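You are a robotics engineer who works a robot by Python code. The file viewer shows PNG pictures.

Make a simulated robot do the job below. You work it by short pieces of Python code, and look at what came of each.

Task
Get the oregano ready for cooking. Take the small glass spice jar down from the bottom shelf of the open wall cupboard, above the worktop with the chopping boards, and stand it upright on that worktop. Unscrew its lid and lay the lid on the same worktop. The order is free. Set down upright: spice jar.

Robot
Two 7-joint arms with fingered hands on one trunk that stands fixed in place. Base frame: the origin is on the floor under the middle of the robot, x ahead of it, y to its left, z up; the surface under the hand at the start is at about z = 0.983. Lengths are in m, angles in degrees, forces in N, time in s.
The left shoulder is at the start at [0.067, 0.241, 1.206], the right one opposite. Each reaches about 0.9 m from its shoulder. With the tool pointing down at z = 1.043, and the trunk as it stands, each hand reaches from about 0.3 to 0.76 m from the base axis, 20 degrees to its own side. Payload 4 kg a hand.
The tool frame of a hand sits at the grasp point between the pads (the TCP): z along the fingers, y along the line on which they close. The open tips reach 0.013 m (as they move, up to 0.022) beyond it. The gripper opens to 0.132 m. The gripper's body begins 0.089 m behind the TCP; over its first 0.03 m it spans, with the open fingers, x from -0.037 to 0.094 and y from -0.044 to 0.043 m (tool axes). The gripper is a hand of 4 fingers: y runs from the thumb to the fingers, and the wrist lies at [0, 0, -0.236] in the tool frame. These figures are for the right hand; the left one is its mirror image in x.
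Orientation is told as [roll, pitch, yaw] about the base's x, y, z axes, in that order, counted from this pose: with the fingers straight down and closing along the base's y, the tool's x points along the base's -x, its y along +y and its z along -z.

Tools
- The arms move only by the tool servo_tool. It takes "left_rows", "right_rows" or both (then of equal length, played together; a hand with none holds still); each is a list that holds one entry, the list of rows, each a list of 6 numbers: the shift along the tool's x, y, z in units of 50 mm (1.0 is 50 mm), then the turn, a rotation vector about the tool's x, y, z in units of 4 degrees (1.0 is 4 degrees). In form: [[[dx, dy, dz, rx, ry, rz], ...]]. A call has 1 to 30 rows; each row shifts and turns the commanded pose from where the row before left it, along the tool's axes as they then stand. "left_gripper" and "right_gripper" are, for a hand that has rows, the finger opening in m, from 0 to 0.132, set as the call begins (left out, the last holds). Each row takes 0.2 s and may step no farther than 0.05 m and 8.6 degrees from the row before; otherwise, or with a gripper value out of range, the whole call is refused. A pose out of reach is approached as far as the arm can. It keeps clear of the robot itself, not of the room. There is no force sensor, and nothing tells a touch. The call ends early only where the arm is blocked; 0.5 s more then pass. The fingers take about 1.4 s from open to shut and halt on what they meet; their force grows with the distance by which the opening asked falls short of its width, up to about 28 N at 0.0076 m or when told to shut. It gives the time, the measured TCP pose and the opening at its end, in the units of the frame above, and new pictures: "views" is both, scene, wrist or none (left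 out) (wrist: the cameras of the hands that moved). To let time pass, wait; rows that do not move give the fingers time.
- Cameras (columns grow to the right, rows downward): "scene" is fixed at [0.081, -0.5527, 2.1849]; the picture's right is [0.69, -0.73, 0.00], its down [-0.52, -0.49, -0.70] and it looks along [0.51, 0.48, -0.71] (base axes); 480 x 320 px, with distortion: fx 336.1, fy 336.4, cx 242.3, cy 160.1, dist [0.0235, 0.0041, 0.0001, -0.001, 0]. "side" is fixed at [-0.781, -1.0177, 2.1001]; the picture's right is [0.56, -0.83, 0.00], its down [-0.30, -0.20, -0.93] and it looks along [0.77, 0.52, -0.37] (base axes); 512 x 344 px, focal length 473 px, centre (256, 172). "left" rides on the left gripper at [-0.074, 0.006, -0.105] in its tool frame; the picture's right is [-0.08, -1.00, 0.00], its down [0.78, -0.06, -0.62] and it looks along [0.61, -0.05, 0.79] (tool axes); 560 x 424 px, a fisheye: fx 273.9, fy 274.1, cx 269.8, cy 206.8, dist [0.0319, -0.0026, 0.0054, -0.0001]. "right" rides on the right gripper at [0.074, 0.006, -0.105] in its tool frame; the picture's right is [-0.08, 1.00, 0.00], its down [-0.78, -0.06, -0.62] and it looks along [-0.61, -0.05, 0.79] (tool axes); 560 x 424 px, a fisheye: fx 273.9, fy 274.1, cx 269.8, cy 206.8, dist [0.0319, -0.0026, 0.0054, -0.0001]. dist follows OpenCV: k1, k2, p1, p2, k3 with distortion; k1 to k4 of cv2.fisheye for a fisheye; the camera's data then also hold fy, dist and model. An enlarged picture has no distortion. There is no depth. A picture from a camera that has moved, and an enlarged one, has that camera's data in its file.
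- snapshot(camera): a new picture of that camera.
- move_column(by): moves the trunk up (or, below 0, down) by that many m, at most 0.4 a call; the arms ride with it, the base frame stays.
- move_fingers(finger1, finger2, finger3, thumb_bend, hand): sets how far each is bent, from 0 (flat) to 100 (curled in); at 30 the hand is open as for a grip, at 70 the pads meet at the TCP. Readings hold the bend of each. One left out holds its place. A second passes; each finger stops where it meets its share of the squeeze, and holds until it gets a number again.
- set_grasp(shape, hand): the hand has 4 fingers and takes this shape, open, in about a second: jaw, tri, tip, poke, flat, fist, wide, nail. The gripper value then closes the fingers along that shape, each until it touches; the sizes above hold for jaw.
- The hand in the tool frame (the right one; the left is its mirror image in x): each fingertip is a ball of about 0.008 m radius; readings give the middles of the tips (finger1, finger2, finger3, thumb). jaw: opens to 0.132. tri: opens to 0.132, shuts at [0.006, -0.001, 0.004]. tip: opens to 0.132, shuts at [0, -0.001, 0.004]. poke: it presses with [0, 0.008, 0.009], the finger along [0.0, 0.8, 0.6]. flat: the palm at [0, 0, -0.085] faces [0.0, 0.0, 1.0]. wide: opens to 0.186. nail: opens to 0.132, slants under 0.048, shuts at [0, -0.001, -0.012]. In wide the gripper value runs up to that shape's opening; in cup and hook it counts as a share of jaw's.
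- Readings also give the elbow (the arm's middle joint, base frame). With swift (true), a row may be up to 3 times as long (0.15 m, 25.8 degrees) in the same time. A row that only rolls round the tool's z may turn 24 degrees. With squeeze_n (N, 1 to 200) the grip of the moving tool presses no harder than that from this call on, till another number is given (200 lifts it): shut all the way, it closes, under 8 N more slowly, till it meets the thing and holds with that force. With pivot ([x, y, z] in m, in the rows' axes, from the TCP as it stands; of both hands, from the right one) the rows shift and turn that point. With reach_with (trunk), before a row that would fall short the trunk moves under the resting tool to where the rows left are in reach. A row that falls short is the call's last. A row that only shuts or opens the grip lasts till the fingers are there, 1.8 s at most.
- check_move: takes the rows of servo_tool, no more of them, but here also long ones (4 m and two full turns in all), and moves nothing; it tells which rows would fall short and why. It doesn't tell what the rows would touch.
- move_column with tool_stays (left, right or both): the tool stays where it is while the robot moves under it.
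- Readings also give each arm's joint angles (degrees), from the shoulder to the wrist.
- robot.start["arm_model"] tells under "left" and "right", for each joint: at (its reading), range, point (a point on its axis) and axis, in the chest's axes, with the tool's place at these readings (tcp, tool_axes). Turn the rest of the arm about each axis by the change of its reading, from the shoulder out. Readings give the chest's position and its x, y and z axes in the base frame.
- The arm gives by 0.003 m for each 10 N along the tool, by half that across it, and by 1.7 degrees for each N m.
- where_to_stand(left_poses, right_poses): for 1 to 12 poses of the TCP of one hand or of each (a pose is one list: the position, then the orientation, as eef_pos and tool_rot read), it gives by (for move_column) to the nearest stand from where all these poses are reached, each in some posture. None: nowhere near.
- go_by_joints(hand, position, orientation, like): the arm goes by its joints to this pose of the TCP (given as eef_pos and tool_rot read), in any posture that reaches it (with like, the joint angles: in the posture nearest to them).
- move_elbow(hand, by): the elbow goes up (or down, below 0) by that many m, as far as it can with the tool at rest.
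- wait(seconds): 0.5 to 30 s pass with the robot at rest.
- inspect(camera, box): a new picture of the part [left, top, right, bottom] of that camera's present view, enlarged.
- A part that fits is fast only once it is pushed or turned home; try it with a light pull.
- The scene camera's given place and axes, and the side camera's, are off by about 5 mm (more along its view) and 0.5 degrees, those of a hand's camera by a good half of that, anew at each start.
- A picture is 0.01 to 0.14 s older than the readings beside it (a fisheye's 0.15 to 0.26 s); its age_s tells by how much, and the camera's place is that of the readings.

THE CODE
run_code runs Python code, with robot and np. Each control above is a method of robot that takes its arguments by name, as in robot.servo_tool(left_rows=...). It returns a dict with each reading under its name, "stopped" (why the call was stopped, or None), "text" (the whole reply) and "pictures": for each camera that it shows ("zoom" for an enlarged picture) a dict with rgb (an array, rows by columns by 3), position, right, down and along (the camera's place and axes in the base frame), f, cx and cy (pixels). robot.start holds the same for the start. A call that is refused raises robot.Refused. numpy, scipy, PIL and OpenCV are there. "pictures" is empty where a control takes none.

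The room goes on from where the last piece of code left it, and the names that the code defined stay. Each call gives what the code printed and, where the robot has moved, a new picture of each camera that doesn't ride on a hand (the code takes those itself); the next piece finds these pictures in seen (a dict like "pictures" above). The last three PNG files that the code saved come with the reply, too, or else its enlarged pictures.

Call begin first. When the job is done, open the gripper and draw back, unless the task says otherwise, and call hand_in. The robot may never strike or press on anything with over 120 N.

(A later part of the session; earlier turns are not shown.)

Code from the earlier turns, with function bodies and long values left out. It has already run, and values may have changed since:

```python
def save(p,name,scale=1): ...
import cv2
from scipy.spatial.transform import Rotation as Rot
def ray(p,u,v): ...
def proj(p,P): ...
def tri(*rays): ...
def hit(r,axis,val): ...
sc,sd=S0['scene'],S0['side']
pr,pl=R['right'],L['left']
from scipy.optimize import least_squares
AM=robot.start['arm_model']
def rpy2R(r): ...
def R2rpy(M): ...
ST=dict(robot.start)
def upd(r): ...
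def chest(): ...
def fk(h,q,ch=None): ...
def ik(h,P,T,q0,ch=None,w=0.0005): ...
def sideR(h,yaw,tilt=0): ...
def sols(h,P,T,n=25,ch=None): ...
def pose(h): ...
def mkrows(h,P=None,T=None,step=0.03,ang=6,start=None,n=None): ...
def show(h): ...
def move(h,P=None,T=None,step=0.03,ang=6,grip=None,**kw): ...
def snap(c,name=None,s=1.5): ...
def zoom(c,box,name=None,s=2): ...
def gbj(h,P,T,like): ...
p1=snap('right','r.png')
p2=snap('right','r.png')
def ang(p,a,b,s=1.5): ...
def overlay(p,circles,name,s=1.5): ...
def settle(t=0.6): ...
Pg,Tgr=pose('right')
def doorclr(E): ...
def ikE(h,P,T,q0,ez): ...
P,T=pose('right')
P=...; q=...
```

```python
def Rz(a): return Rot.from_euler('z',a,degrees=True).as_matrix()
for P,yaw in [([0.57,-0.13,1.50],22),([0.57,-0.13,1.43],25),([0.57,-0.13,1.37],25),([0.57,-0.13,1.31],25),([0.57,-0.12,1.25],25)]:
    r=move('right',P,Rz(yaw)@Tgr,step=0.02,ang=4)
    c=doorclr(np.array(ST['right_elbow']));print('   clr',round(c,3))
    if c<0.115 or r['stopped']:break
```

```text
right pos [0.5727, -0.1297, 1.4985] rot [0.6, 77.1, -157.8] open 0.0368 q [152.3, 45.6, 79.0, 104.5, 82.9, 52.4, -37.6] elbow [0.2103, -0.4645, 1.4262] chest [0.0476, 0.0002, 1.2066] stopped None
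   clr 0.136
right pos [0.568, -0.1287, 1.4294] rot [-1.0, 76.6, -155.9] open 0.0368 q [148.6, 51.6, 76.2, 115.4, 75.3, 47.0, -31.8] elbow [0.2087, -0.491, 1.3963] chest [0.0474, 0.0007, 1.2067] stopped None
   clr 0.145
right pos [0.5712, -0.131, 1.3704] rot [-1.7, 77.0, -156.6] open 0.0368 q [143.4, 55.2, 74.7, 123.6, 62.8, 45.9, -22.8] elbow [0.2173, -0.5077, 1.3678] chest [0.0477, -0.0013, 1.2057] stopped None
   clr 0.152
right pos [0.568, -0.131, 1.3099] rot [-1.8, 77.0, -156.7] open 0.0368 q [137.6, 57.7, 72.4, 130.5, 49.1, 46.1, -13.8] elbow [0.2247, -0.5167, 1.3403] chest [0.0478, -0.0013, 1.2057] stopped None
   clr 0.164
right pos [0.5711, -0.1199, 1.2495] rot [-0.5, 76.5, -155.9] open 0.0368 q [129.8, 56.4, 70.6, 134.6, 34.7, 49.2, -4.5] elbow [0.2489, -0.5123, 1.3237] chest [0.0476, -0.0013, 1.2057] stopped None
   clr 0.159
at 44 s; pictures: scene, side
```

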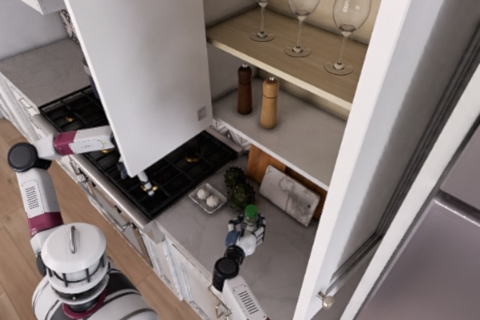

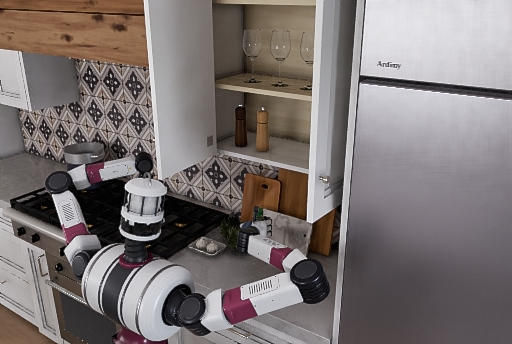

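```python
CMD={}
def sync(h): CMD[h]=pose(h)
def move(h,P=None,T=None,step=0.03,ang=6,grip=None,wait=0.5,quiet=False,**kw):
    p0,T0=CMD[h]
    P=p0 if P is None else np.array(P,float); T=T0 if T is None else T
    rows=mkrows(h,P,T,step,ang,start=CMD[h])
    for i in range(0,len(rows),30):
        a={h+'_rows':[rows[i:i+30]]}
        if grip is not None:a[h+'_gripper']=grip
        r=upd(robot.servo_tool(**a,**kw))
        if r['stopped']:print('STOP',r['text']);break
    CMD[h]=(P,T)
    if wait: settle(wait)
    if r['stopped']: sync(h)
    if not quiet:
        show(h);p,t=pose(h);print('   err mm',((p-P)*1000).round(1),'deg',np.degrees(Rot.from_matrix(t@T.T).as_rotvec()).round(1))
    return r
settle();sync('right');sync('left')
Tp=Rz(30)@Tgr
r=move('right',[0.565,-0.06,1.18],Tp,step=0.02,ang=4)
pa=snap('right','pa.png')
r=move('right',[0.55,-0.02,1.07],Tp,step=0.02,ang=4)
pb=snap('right','pb.png')
```

```text
right pos [0.5651, -0.0588, 1.1817] rot [-0.9, 77.0, -151.2] open 0.0368 q [116.0, 48.7, 71.7, 135.5, 17.3, 52.6, 4.3] elbow [0.3017, -0.4805, 1.29] chest [0.0458, -0.0003, 1.2073] stopped None
   err mm [0.1 1.2 1.7] deg [ 0.  -0.1 -0.2]
right pos [0.5509, -0.0178, 1.0695] rot [-0.9, 77.0, -151.2] open 0.0368 q [98.0, 39.2, 68.3, 134.0, -4.3, 63.7, 11.7] elbow [0.3504, -0.4372, 1.2166] chest [0.0459, -0.0002, 1.2073] stopped None
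   err mm [ 0.9  2.2 -0.5] deg [ 0.  -0.1 -0.2]
at 49 s; pictures: scene, side, pa.png, pb.png
```

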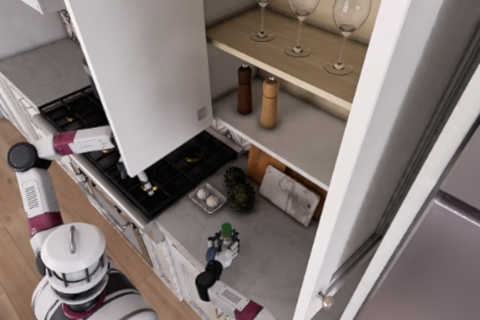

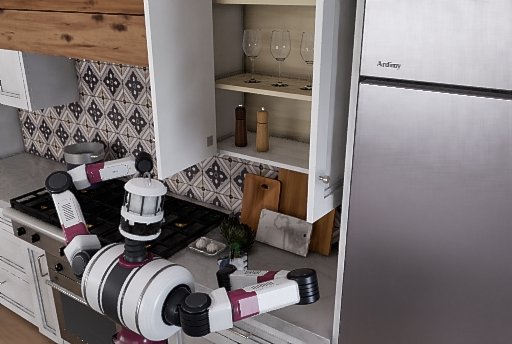

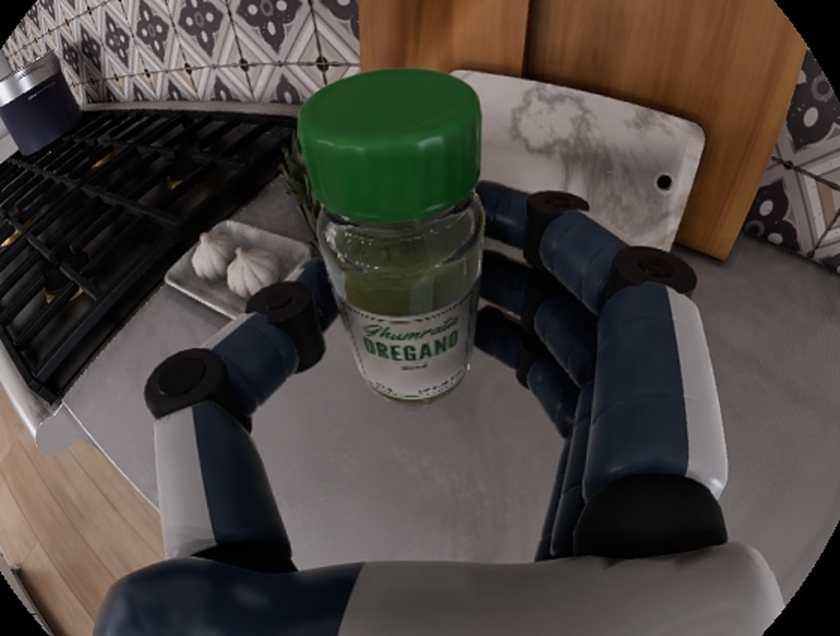

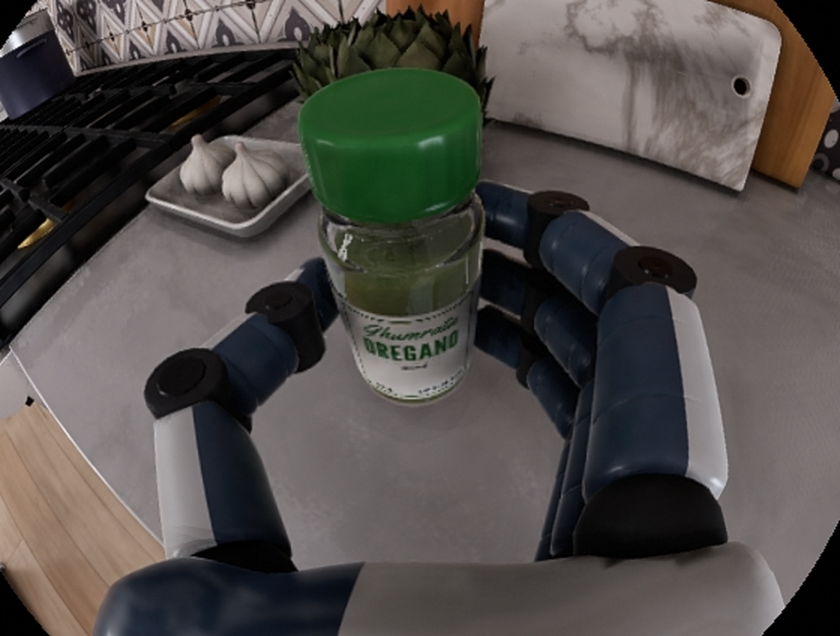

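```python
s=1.5
print('wood corner',tri(ray(pa,725/s,261/s),ray(pb,798/s,189/s),ray(pr,412/s,366/s),ray(p1,484/s,392/s)))
print('marble corner',tri(ray(pb,740/s,192/s),ray(pr,457/s,337/s),ray(p1,439/s,426/s),ray(p2,453/s,530/s)))
print('top corner',tri(ray(pa,63/s,403/s),ray(pb,9/s,347/s),ray(pl,355/s,88/s)))
for h in(0.96,0.97,0.983):
    print(h,hit(ray(pb,100/s,474/s),2,h),hit(ray(pa,120/s,470/s),2,h),hit(ray(pl,450/s,95/s),2,h))
print('dish corner',tri(ray(pa,166/s,277/s),ray(pb,147/s,194/s)),hit(ray(pb,245/s,236/s),2,0.985))
```

```text
wood corner (array([ 0.8938, -0.2685,  0.9969]), [0.0026, 0.0026, 0.007, 0.0063])
marble corner (array([ 0.8338, -0.1885,  0.9952]), [0.0018, 0.007, 0.0026, 0.0037])
top corner (array([0.4248, 0.3031, 0.9819]), [0.0014, 0.0013, 0.0009])
0.96 [0.4194 0.1404 0.96  ] [0.421  0.1916 0.96  ] [0.4211 0.1809 0.96  ]
0.97 [0.4223 0.1304 0.97  ] [0.4233 0.1822 0.97  ] [0.4224 0.1821 0.97  ]
0.983 [0.426  0.1175 0.983 ] [0.4263 0.17   0.983 ] [0.4242 0.1836 0.983 ]
dish corner (array([0.606 , 0.2806, 1.0062]), [0.0001, 0.0001]) [0.6127 0.1602 0.985 ]
at 49 s; pictures: none, as the robot has not moved
```

```python
def lidtop(p):
    im=p['rgb'].astype(int);g=(im[...,1]>im[...,0]*1.5+4)&(im[...,1]>im[...,2]*1.25+2)
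    n,lab,st,cen=cv2.connectedComponentsWithStats(g.astype(np.uint8));i=1+np.argmax(st[1:,4]);return cen[i].round(1),st[i]
for z in(1.045,1.036,1.032,1.029,1.027):
    r=move('right',[0.545,-0.02,z],step=0.008,quiet=True)
    p=snap('right');print(z,ST['right_eef_pos'],ST['right_tool_rot'],lidtop(p))
save(p,'r.png',1.5)
uv=proj(sc,[[0.545,-0.02,1.02]])[0];zoom('scene',[uv[0]-45,uv[1]-35,uv[0]+45,uv[1]+35],'b.png')
uv=proj(sd,[[0.50,-0.05,1.02]])[0];zoom('side',[uv[0]-45,uv[1]-35,uv[0]+45,uv[1]+35],'a.png');
```

```text
1.045 [0.5458, -0.0182, 1.0465] [-0.9, 77.0, -151.2] (array([261.3,  95.9]), array([  200,    46,   120,   103, 10177], dtype=int32))
1.036 [0.5461, -0.019, 1.0367] [-0.9, 77.0, -151.1] (array([261.3,  96. ]), array([  200,    46,   120,   103, 10198], dtype=int32))
1.032 [0.5462, -0.0179, 1.0321] [-0.9, 77.0, -151.1] (array([261.2,  96. ]), array([  200,    46,   120,   103, 10186], dtype=int32))
1.029 [0.5469, -0.0181, 1.0301] [-0.9, 77.0, -151.1] (array([261.2,  96.1]), array([  200,    46,   120,   103, 10166], dtype=int32))
1.027 [0.5468, -0.0181, 1.0292] [-0.9, 77.0, -151.1] (array([261.2,  96. ]), array([  200,    46,   120,   103, 10171], dtype=int32))
at 55 s; pictures: scene, side, r.png, b.png, a.png
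```

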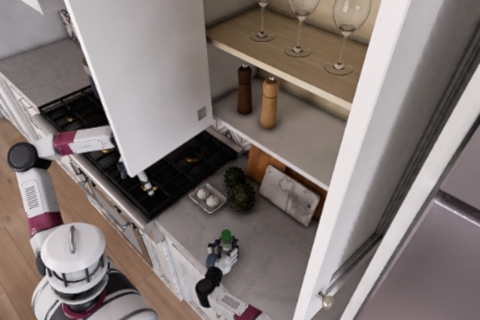

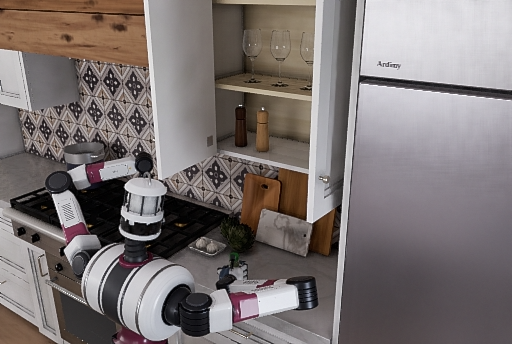

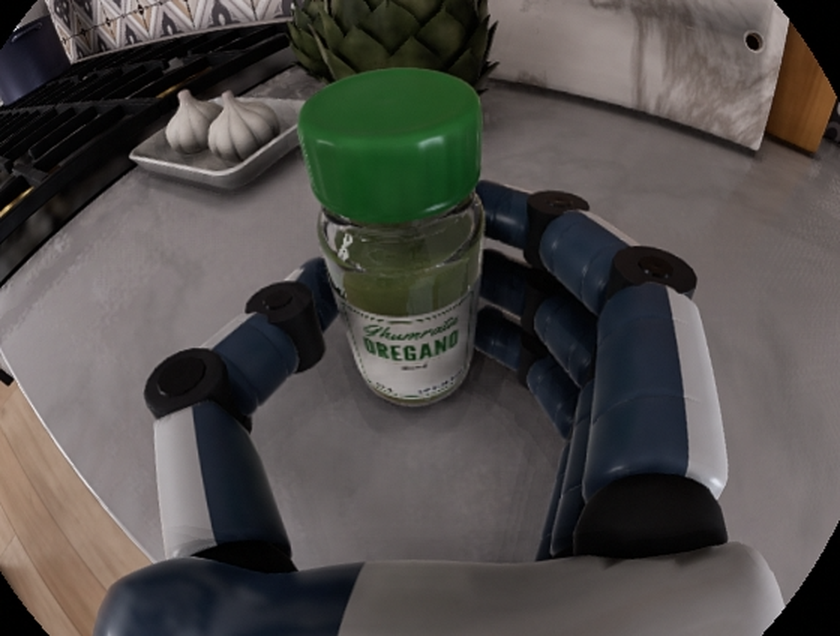

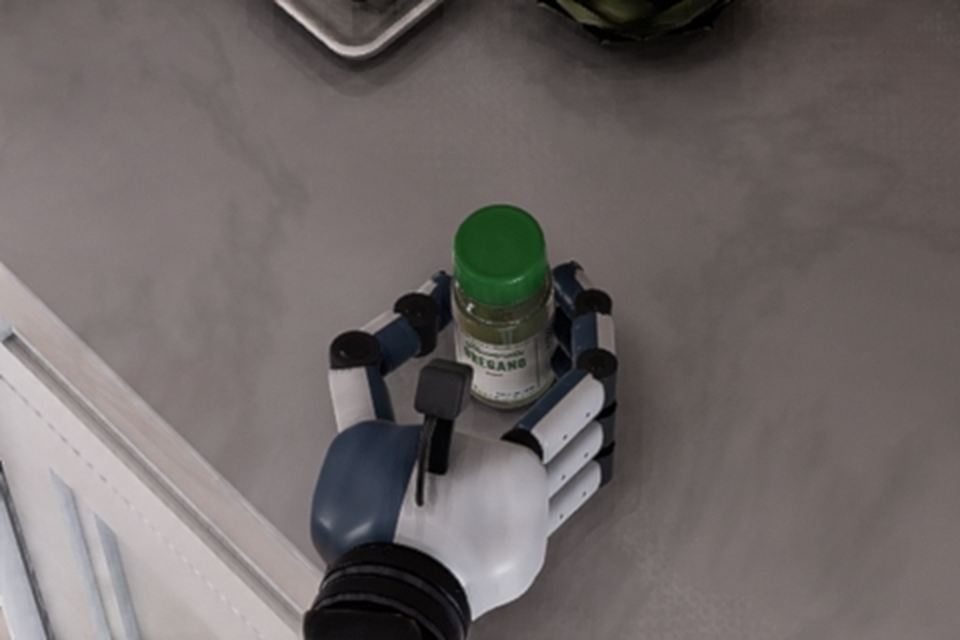

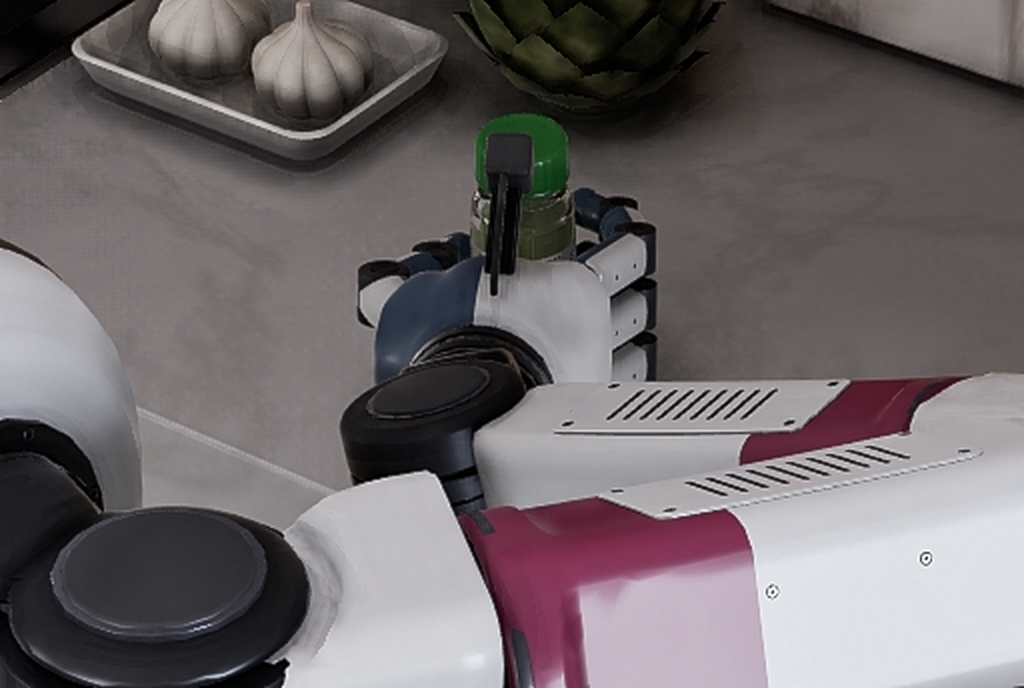

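```python
r=move('left',[0.45,0.30,1.10],rpy2R([0,0,40]),step=0.025,grip=0.075)
r=move('left',[0.47,0.17,1.06],rpy2R([0,0,80]),step=0.025)
show('right')
pl2=snap('left','l.png')
uv=proj(pl2,[[0.49,-0.05,1.02]])[0];print(uv)
zl=zoom('left',[uv[0]-110,max(0,uv[1]-90),uv[0]+110,uv[1]+70],'a.png',1.7)
```

```text
left pos [0.4495, 0.2991, 1.0997] rot [-0.2, 0.0, 39.9] open 0.0748 q [151.6, 52.1, 39.6, 114.6, 119.3, 78.1, -5.7] elbow [0.2027, 0.5006, 1.3868] chest [0.0458, -0.0002, 1.2075] stopped None
   err mm [-0.5 -0.9 -0.3] deg [-0.2 -0.1 -0.1]
left pos [0.4705, 0.1699, 1.0595] rot [0.1, 0.0, 79.8] open 0.0749 q [143.9, 28.8, 41.2, 112.0, 127.4, 61.7, 44.2] elbow [0.2847, 0.3875, 1.4301] chest [0.0473, 0.0013, 1.2084] stopped None
   err mm [ 0.5 -0.1 -0.5] deg [ 0.   0.1 -0.2]
right pos [0.545, -0.0169, 1.0283] rot [-0.9, 77.0, -151.0] open 0.037 q [92.6, 38.2, 65.6, 132.1, -11.9, 64.7, 13.9] elbow [0.3538, -0.4344, 1.1863] chest [0.0473, 0.0013, 1.2084] stopped None
[305.5813 328.5246]
at 60 s; pictures: scene, side, l.png, a.png
```

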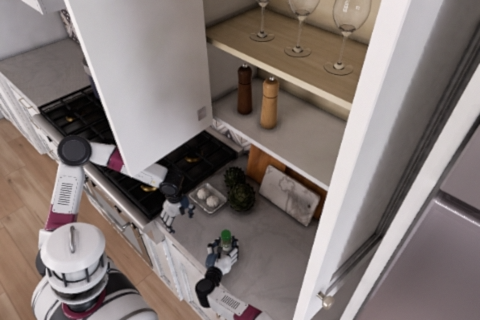

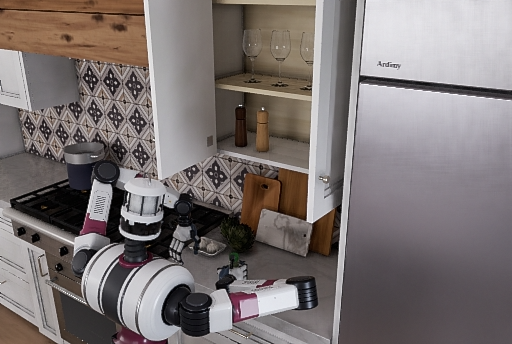

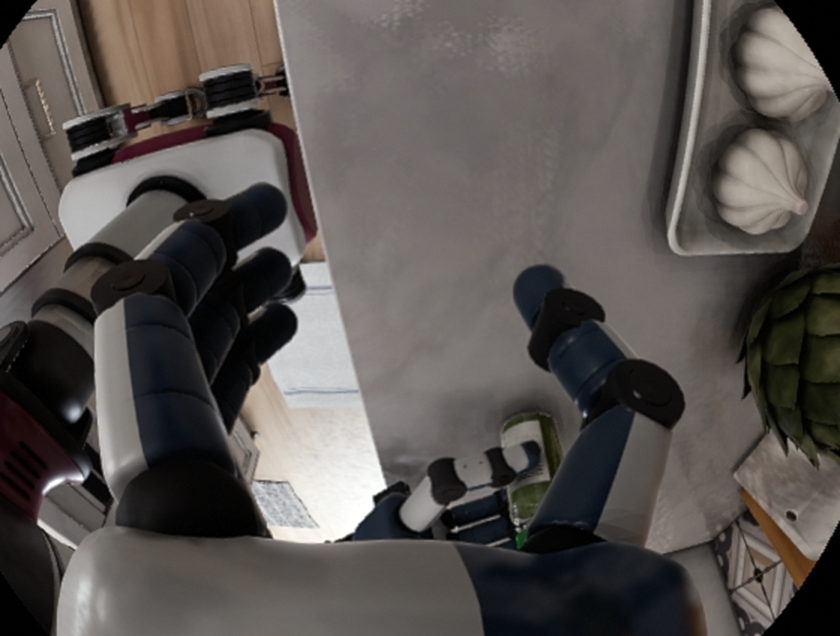

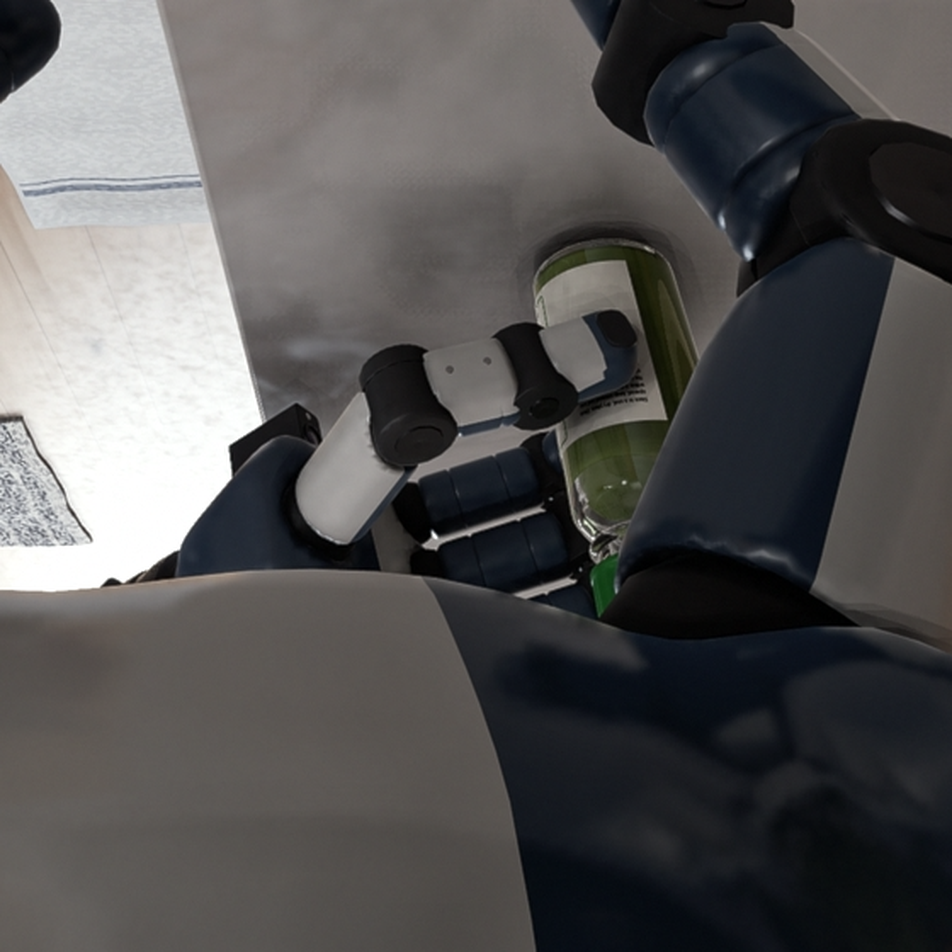

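```python
P,T=pose('right')
for uv in[(297,403),(229,444),(319,417)]:
    o,d=ray(zl,uv[0]/1.7,uv[1]/1.7)
    for yy in(-0.02,-0.01,0.0,0.015):
        X=hit((T.T@(o-P),T.T@d),1,yy);print(uv,X.round(3),(P+T@X).round(3))
r=upd(robot.move_elbow(hand='left',by=-0.14));settle();show('left');show('right')
```

```text
(297, 403) [-0.045 -0.02  -0.095] [ 0.446 -0.051  1.006]
(297, 403) [-0.053 -0.01  -0.101] [ 0.444 -0.063  0.999]
(297, 403) [-0.061  0.    -0.107] [ 0.443 -0.075  0.992]
(297, 403) [-0.074  0.015 -0.115] [ 0.441 -0.094  0.982]
(229, 444) [-0.046 -0.02  -0.124] [ 0.421 -0.065  1.011]
(229, 444) [-0.054 -0.01  -0.131] [ 0.419 -0.078  1.005]
(229, 444) [-0.062  0.    -0.138] [ 0.416 -0.091  0.998]
(229, 444) [-0.075  0.015 -0.148] [ 0.413 -0.11   0.989]
(319, 417) [-0.036 -0.02  -0.088] [ 0.453 -0.046  1.013]
(319, 417) [-0.044 -0.01  -0.094] [ 0.452 -0.059  1.007]
(319, 417) [-0.051  0.    -0.099] [ 0.451 -0.071  1.001]
(319, 417) [-0.063  0.015 -0.107] [ 0.45  -0.089  0.991]
left pos [0.4696, 0.1694, 1.0602] rot [0.1, 0.0, 79.8] open 0.0749 q [113.2, 42.8, 81.3, 112.1, 105.0, 89.1, 57.9] elbow [0.3232, 0.4531, 1.2943] chest [0.0462, -0.0005, 1.2084] stopped None
right pos [0.545, -0.0182, 1.0292] rot [-0.8, 77.3, -151.0] open 0.037 q [91.9, 38.5, 65.9, 132.1, -12.6, 64.5, 13.6] elbow [0.3519, -0.434, 1.185] chest [0.0462, -0.0005, 1.2084] stopped None
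at 63 s; pictures: scene, side
```

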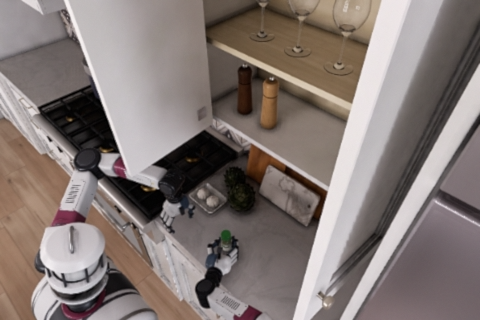

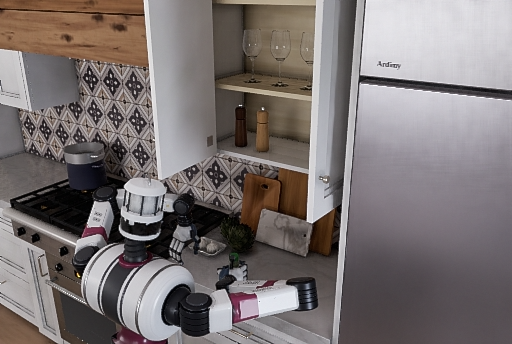

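```python
box=[uv0 for uv0 in (300,255,400,330)]
base=None
for z in(1.025,1.023,1.021):
    r=move('right',[0.545,-0.02,z],step=0.008,quiet=True)
    p=snap('right');print(z,ST['right_eef_pos'],ST['right_tool_rot'],ST['chest position'],lidtop(p)[0],ST['right_fingertips'])
    zoom('left',box,'g%d.png'%round(z*1000),1.2)
```

```text
1.025 [0.5466, -0.0169, 1.0252] [-0.8, 77.2, -151.1] [0.0473, 0.0001, 1.208] [261.6  97. ] [[0.0227, 0.0238, 0.0048], [0.0007, 0.0247, 0.0049], [-0.0232, 0.0256, 0.0051], [-0.0002, -0.0281, 0.0033]]
1.023 [0.5461, -0.0177, 1.0251] [-0.8, 77.2, -151.0] [0.0472, 0.0001, 1.208] [261.6  96.6] [[0.0227, 0.0238, 0.0048], [0.0007, 0.0247, 0.0049], [-0.0232, 0.0256, 0.0051], [-0.0002, -0.0281, 0.0033]]
1.021 [0.546, -0.0177, 1.0246] [-0.7, 77.3, -150.7] [0.0469, 0.0002, 1.2081] [261.5  94.5] [[0.0227, 0.0238, 0.0048], [0.0007, 0.0247, 0.0049], [-0.0232, 0.0256, 0.0051], [-0.0002, -0.0281, 0.0033]]
at 66 s; pictures: scene, side, g1025.png, g1023.png, g1021.png
```

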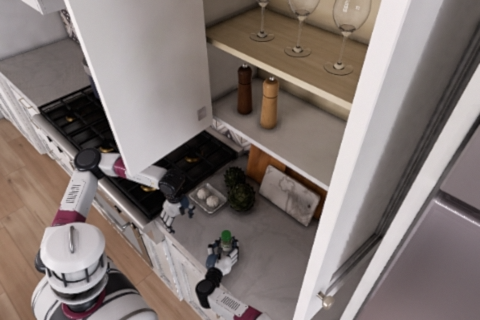

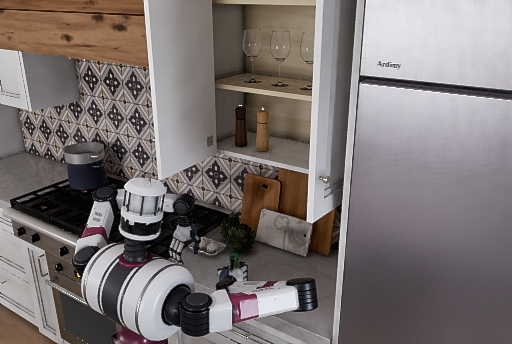

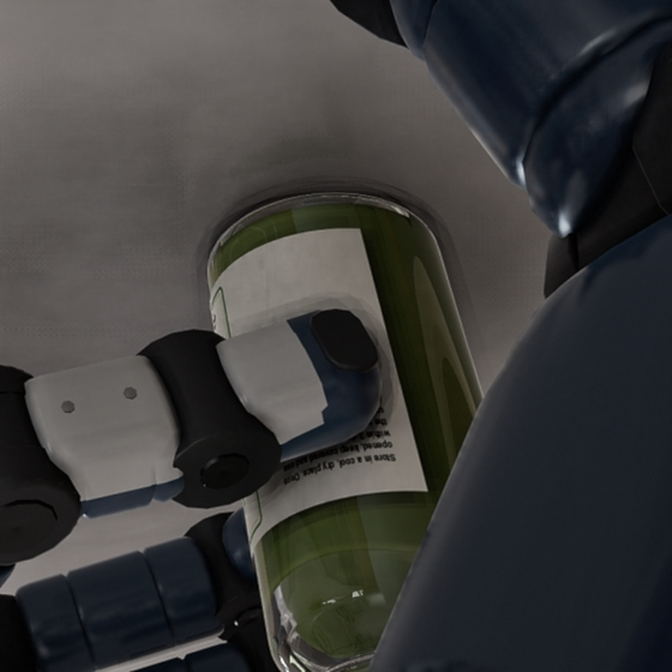

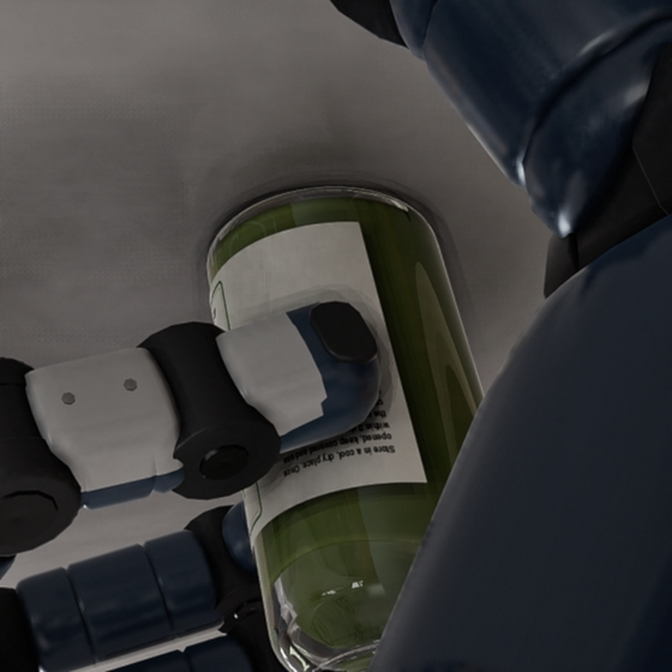

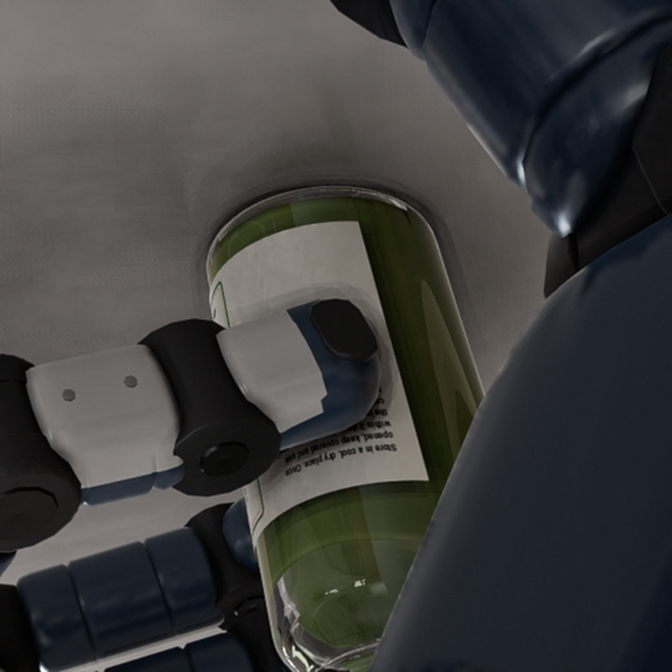

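```python
r=move('right',[0.545,-0.02,1.0225],quiet=True)
r=upd(robot.servo_tool(right_rows=[[[0]*6]],right_gripper=0.056));settle(1.0);show('right')
P,T=pose('right');tips=np.array(ST['right_fingertips']);print(P+tips@T.T)
zg=zoom('right',[160,30,400,280],'zd.png',1.5)
zh=zoom('left',[300,255,400,365],'zh.png',1.2)
def jarC(c,z0=0.983): return [((c[0],c[1],z0+0.103),0.0175),((c[0],c[1],z0+0.0855),0.0198),((c[0],c[1],z0+0.045),0.0213),((c[0],c[1],z0+0.001),0.020)]
X=hit(ray(zg,345/1.5,180/1.5),2,1.086);print(X)
overlay(zg,jarC(X),'zd.png');overlay(zh,jarC(X),'zh.png')
```

```text
right pos [0.5464, -0.0176, 1.0248] rot [-0.8, 77.2, -151.0] open 0.0556 q [91.4, 38.4, 65.6, 131.7, -13.3, 64.5, 13.9] elbow [0.352, -0.4298, 1.1834] chest [0.0471, 0.0001, 1.208] stopped None
[[ 0.5733 -0.0445  1.046 ]
 [ 0.5675 -0.0452  1.0243]
 [ 0.5644 -0.0486  1.0009]
 [ 0.5301  0.017   1.0243]]
[ 0.5484 -0.018   1.086 ]
at 69 s; pictures: scene, side, zd.png, zh.png
```

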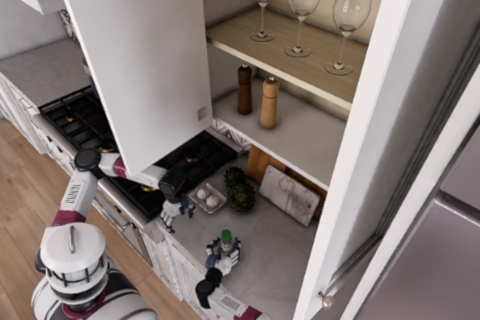

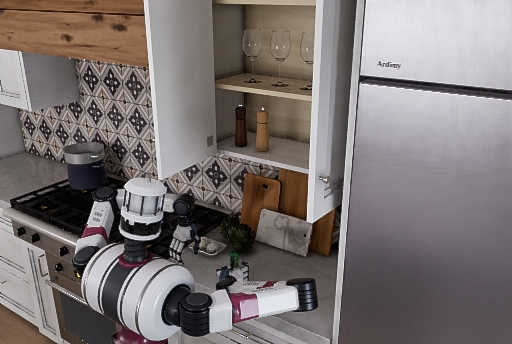

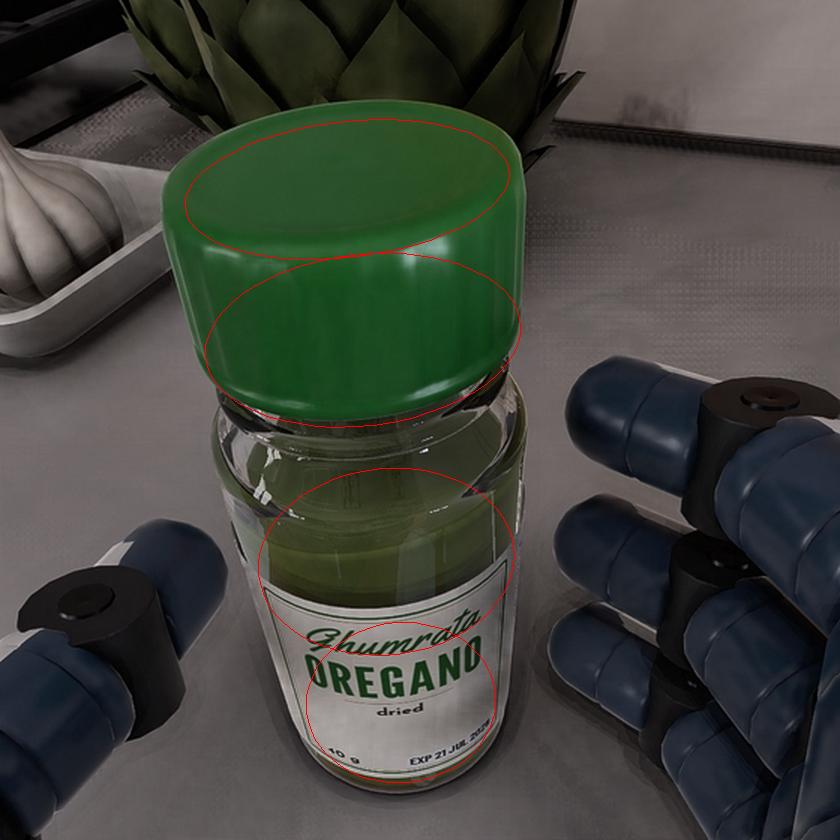

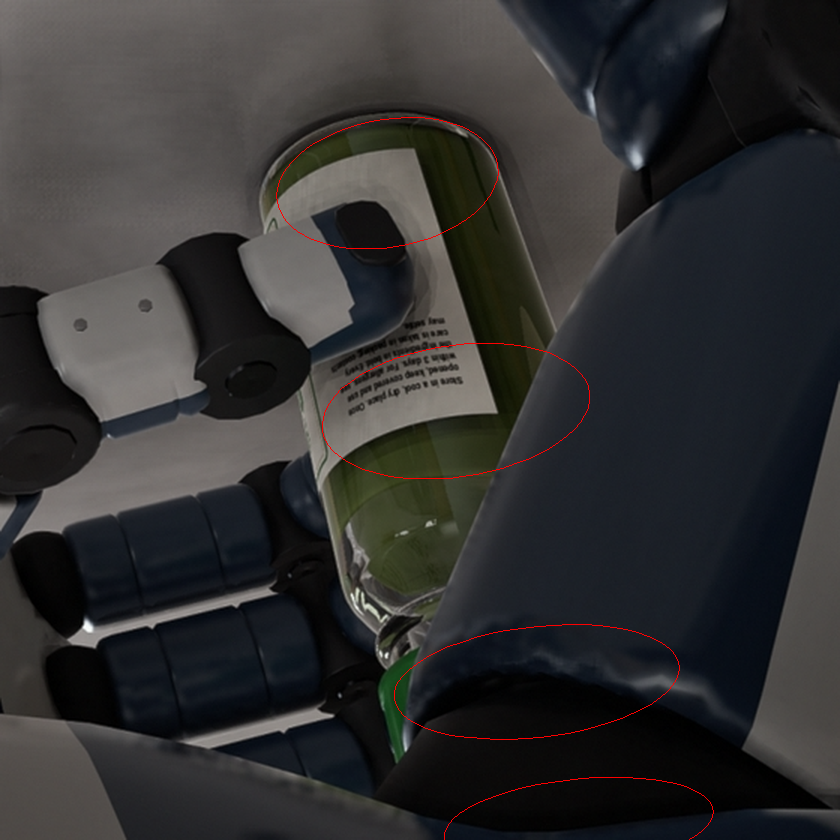

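```python
fw=np.array([np.cos(np.radians(29)),np.sin(np.radians(29)),0])
r=move('right',CMD['right'][0]-0.0015*fw,quiet=True)
r=upd(robot.servo_tool(right_rows=[[[0]*6]],right_gripper=0.0,squeeze_n=6));settle(0.8)
r=upd(robot.servo_tool(right_rows=[[[0]*6]],right_gripper=0.0,squeeze_n=200));settle(1.0);show('right');print(ST['right_opening'],ST['right_fingertips'])
zg=zoom('right',[160,30,400,280],'zd.png',1.5)
q=np.array(ST['left_joint angles'])
for P,yaw in [([0.48,0.15,1.13],60),([0.52,0.07,1.14],40),([0.547,-0.018,1.14],25),([0.547,-0.018,1.083],25),([0.547,-0.018,1.083],-25),([0.547,-0.018,1.083],75)]:
    q,e=ik('left',np.array(P),rpy2R([0,0,yaw]),q);print(P,q.round(),round(e,4),fk('left',q)[2][[3,5]].round(2).tolist())
```

```text
right pos [0.5459, -0.0189, 1.0246] rot [-0.9, 77.2, -151.1] open 0.0373 q [91.4, 38.6, 65.5, 132.0, -13.4, 64.6, 13.9] elbow [0.3552, -0.4336, 1.1817] chest [0.0471, 0.0002, 1.208] stopped None
0.0373 [[0.0232, 0.0234, 0.0046], [0.0, 0.0262, 0.0046], [-0.023, 0.0249, 0.0046], [-0.0004, -0.0275, 0.0031]]
[0.48, 0.15, 1.13] [117.  38.  87. 105. 111.  96.  37.] 0.0 [[0.33, 0.43, 1.32], [0.48, 0.15, 1.37]]
[0.52, 0.07, 1.14] [115.  23.  89.  89. 109.  98.  17.] 0.0 [[0.37, 0.35, 1.32], [0.52, 0.07, 1.38]]
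[0.547, -0.018, 1.14] [113.   7.  90.  72. 108.  98.   1.] 0.0 [[0.39, 0.25, 1.32], [0.55, -0.02, 1.38]]
[0.547, -0.018, 1.083] [109.   9.  87.  76. 105.  93.   3.] 0.0 [[0.4, 0.26, 1.29], [0.55, -0.02, 1.32]]
[0.547, -0.018, 1.083] [107.   9.  90.  76. 102.  95. -47.] 0.0 [[0.4, 0.26, 1.29], [0.55, -0.02, 1.32]]
[0.547, -0.018, 1.083] [113.   8.  81.  76. 110.  89.  51.] 0.0001 [[0.39, 0.26, 1.32], [0.55, -0.02, 1.32]]
at 73 s; pictures: scene, side, zd.png
```

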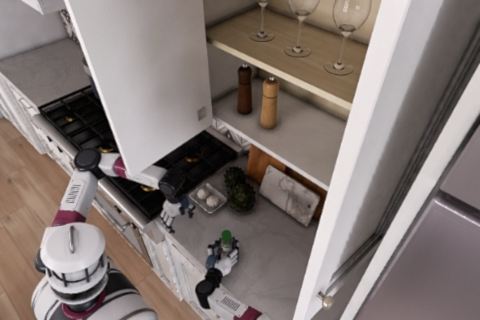

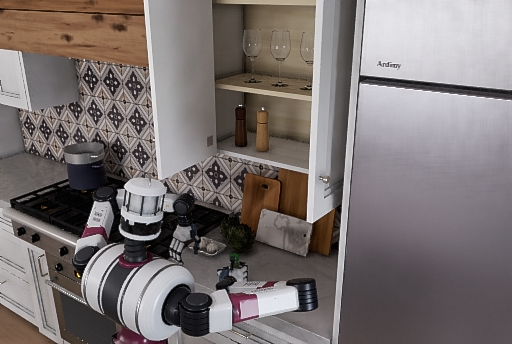

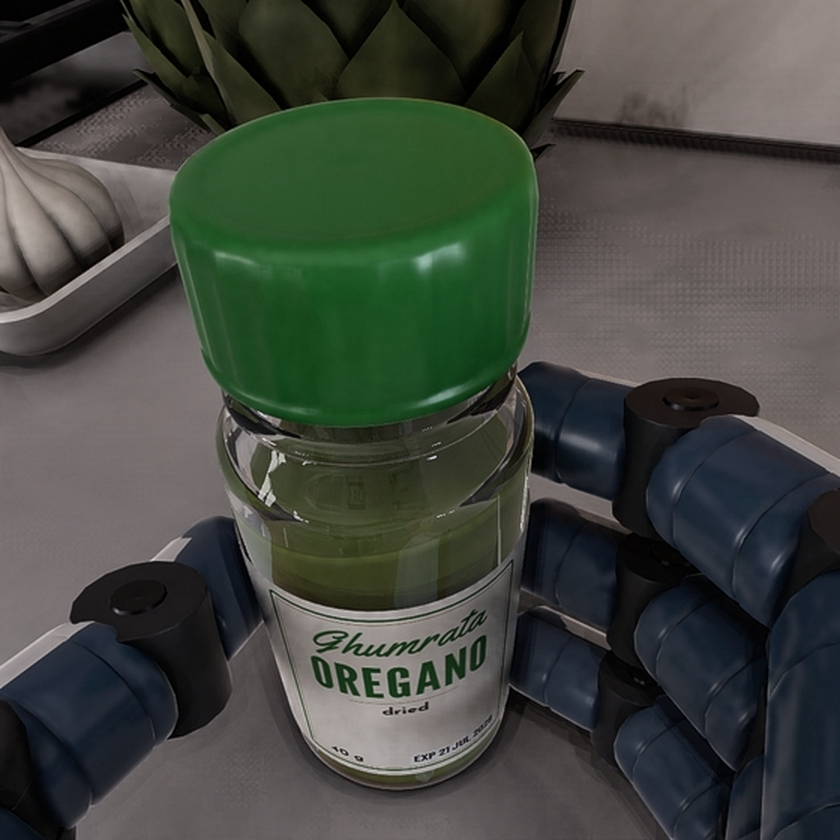

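```python
r=move('left',[0.52,0.11,1.10],rpy2R([0,0,35]),step=0.02,grip=0.065)
r=move('left',[0.54,0.06,1.115],rpy2R([0,0,25]),step=0.02)
if ST['left_elbow'][2]<1.34:
    r=move('left',[0.546,-0.018,1.118],rpy2R([0,0,25]),step=0.015)
show('right')
pl3=snap('left','l.png');pr3=snap('right','r.png')
uv=proj(sc,[[0.545,-0.02,1.09]])[0];zoom('scene',[uv[0]-55,uv[1]-45,uv[0]+55,uv[1]+40],'b.png');
```

```text
left pos [0.519, 0.1102, 1.1009] rot [0.2, -0.1, 34.9] open 0.0647 q [113.6, 29.7, 86.4, 95.5, 107.2, 94.6, 10.9] elbow [0.3656, 0.3858, 1.304] chest [0.049, 0.0006, 1.2027] stopped None
   err mm [-1.   0.2  0.9] deg [ 0.2  0.  -0.1]
left pos [0.5388, 0.0588, 1.1158] rot [0.0, -0.2, 25.1] open 0.0647 q [113.7, 20.6, 87.5, 85.9, 107.7, 95.6, 0.8] elbow [0.3826, 0.3339, 1.3139] chest [0.049, 0.0006, 1.2027] stopped None
   err mm [-1.2 -1.2  0.8] deg [ 0.1 -0.2  0.1]
left pos [0.5446, -0.0196, 1.1182] rot [0.0, -0.2, 25.1] open 0.0647 q [113.8, 7.8, 87.4, 74.1, 108.4, 95.3, 1.8] elbow [0.3929, 0.2585, 1.3172] chest [0.049, 0.0006, 1.2027] stopped None
   err mm [-1.4 -1.6  0.2] deg [ 0.1 -0.2  0.1]
right pos [0.5457, -0.019, 1.0244] rot [-0.5, 77.2, -150.9] open 0.0372 q [92.4, 38.8, 65.9, 132.8, -12.5, 64.9, 13.4] elbow [0.354, -0.4361, 1.18] chest [0.049, 0.0006, 1.2027] stopped None
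at 80 s; pictures: scene, side, l.png, r.png, b.png
```

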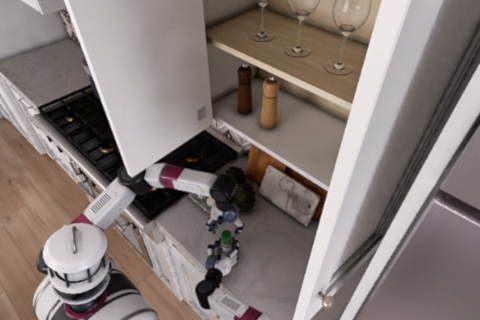

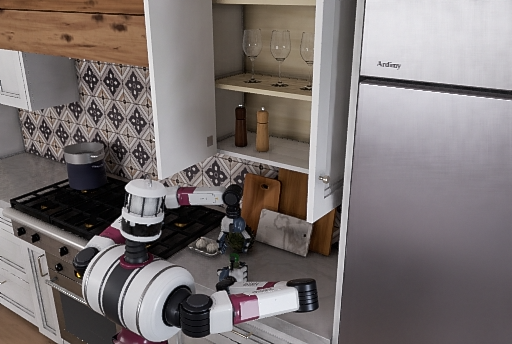

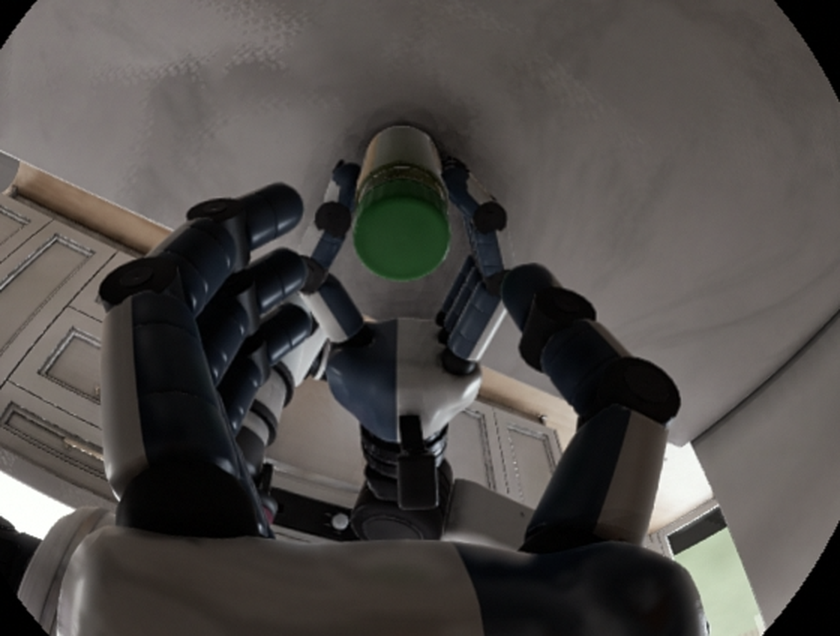

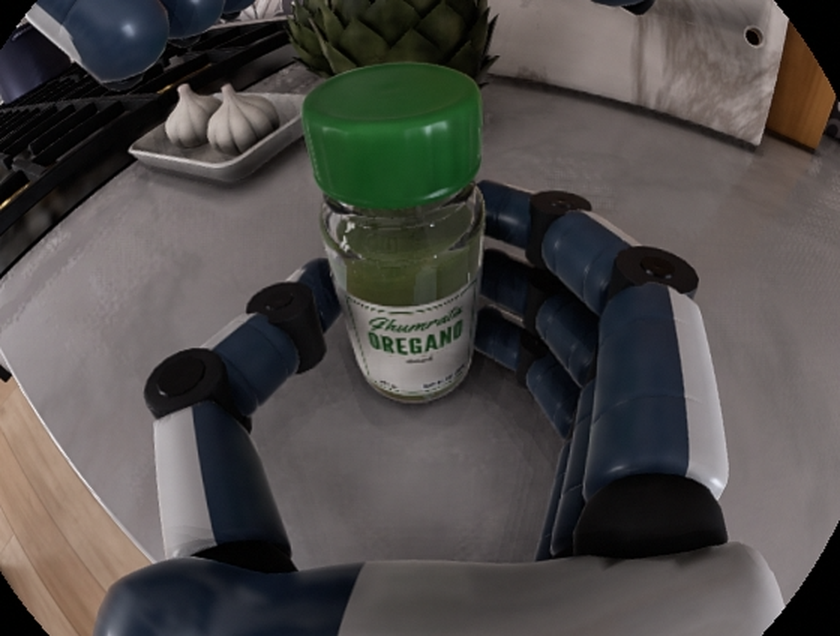

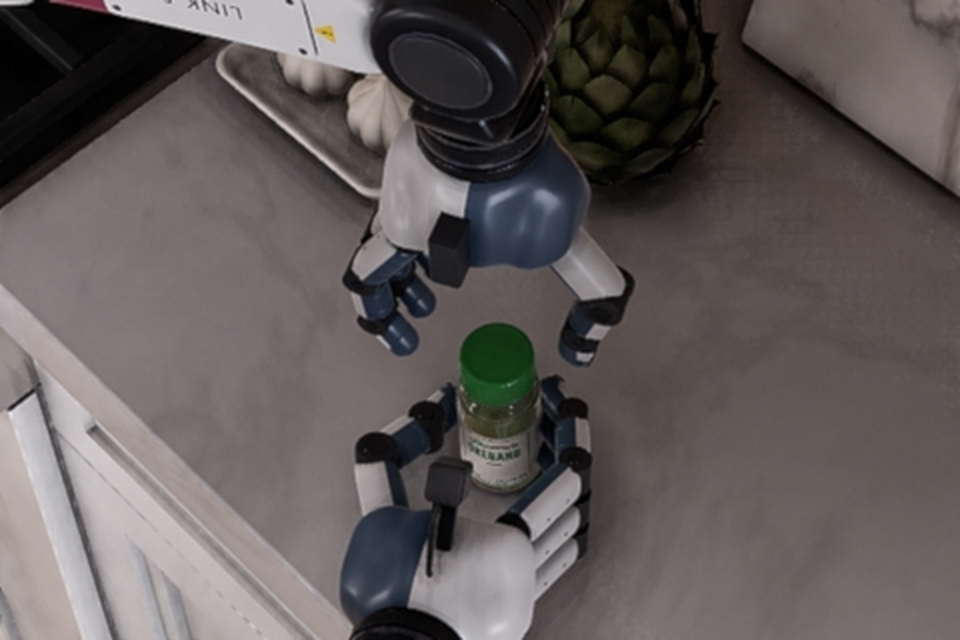

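```python
zl=zoom('left',[200,70,340,210]);zr=zoom('right',[160,20,400,270])
def lidC(c,zt): return [((c[0],c[1],zt),0.018),((c[0],c[1],zt-0.002),0.020),((c[0],c[1],zt-0.0175),0.0203)]
X,e=tri(ray(pl3,402/1.5,237/1.5),ray(pr3,391/1.5,91/1.5));print(X,e)
overlay(zl,lidC(X,X[2]),'a.png');overlay(zr,lidC(X,X[2]),'b.png')
P,T=pose('left');print(P+np.array(ST['left_fingertips'])@T.T)
print('right cam housing',tri(ray(pl3,417/1.5,482/1.5),(pr3['position'],np.array([0,0,1.]))))
```

```text
[ 0.5469 -0.0185  1.0873] [0.0012, 0.0012]
[[ 0.5485  0.0267  1.1131]
 [ 0.5267  0.0165  1.1131]
 [ 0.5069  0.0068  1.1125]
 [ 0.5628 -0.0575  1.1138]]
right cam housing (array([ 0.4718, -0.0671,  1.1382]), [0.0004, 0.0004])
at 80 s; pictures: a.png, b.png
```

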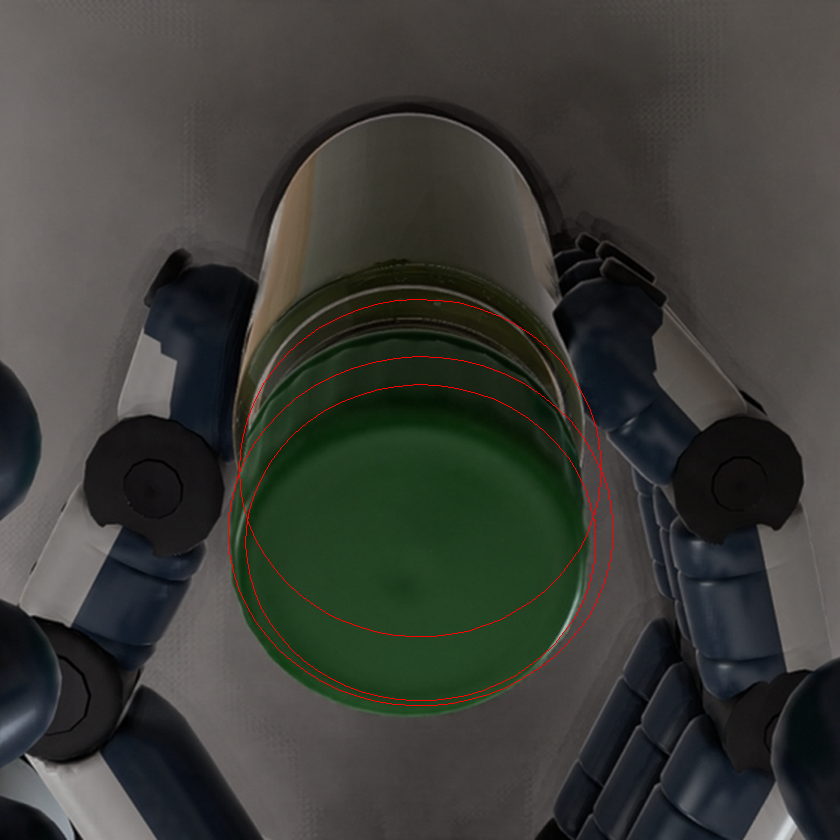

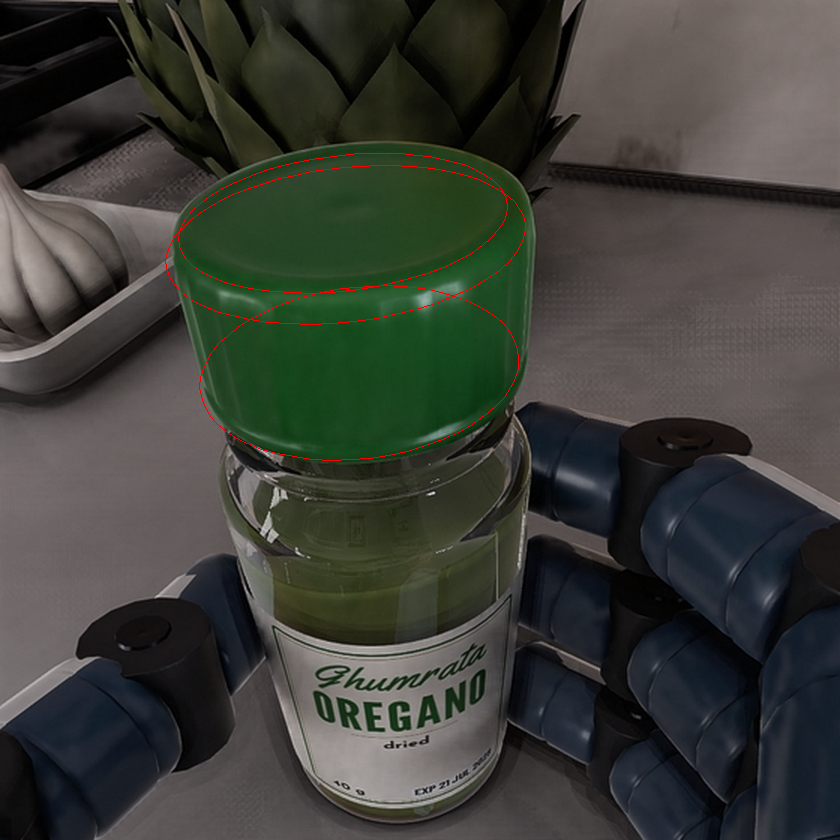

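```python
LC=np.array([0.5465,-0.0186,1.0830])
def lidpose(yaw,dz=0):
    T=rpy2R([0,0,yaw]);return LC+[0,0,dz]+T@np.array([0,0.001,0]),T
r=move('left',*lidpose(25),step=0.008,grip=0.062)
P,T=pose('left');print(P+np.array(ST['left_fingertips'])@T.T)
pl3=snap('left','l.png');pr3=snap('right','r.png')
uv=proj(sd,[[0.545,-0.02,1.09]])[0];zoom('side',[uv[0]-40,uv[1]-35,uv[0]+40,uv[1]+25],'b.png');
```

```text
left pos [0.5451, -0.0181, 1.0826] rot [0.0, -0.2, 25.1] open 0.0622 q [111.1, 8.6, 85.6, 76.7, 106.5, 91.9, 2.9] elbow [0.3996, 0.2625, 1.2988] chest [0.049, 0.0006, 1.2027] stopped None
   err mm [-1.  -0.4 -0.4] deg [ 0.1 -0.2  0.1]
[[ 0.5494  0.0269  1.0775]
 [ 0.5289  0.0176  1.0776]
 [ 0.5082  0.0076  1.0776]
 [ 0.5624 -0.0552  1.0785]]
at 82 s; pictures: scene, side, l.png, r.png, b.png
```

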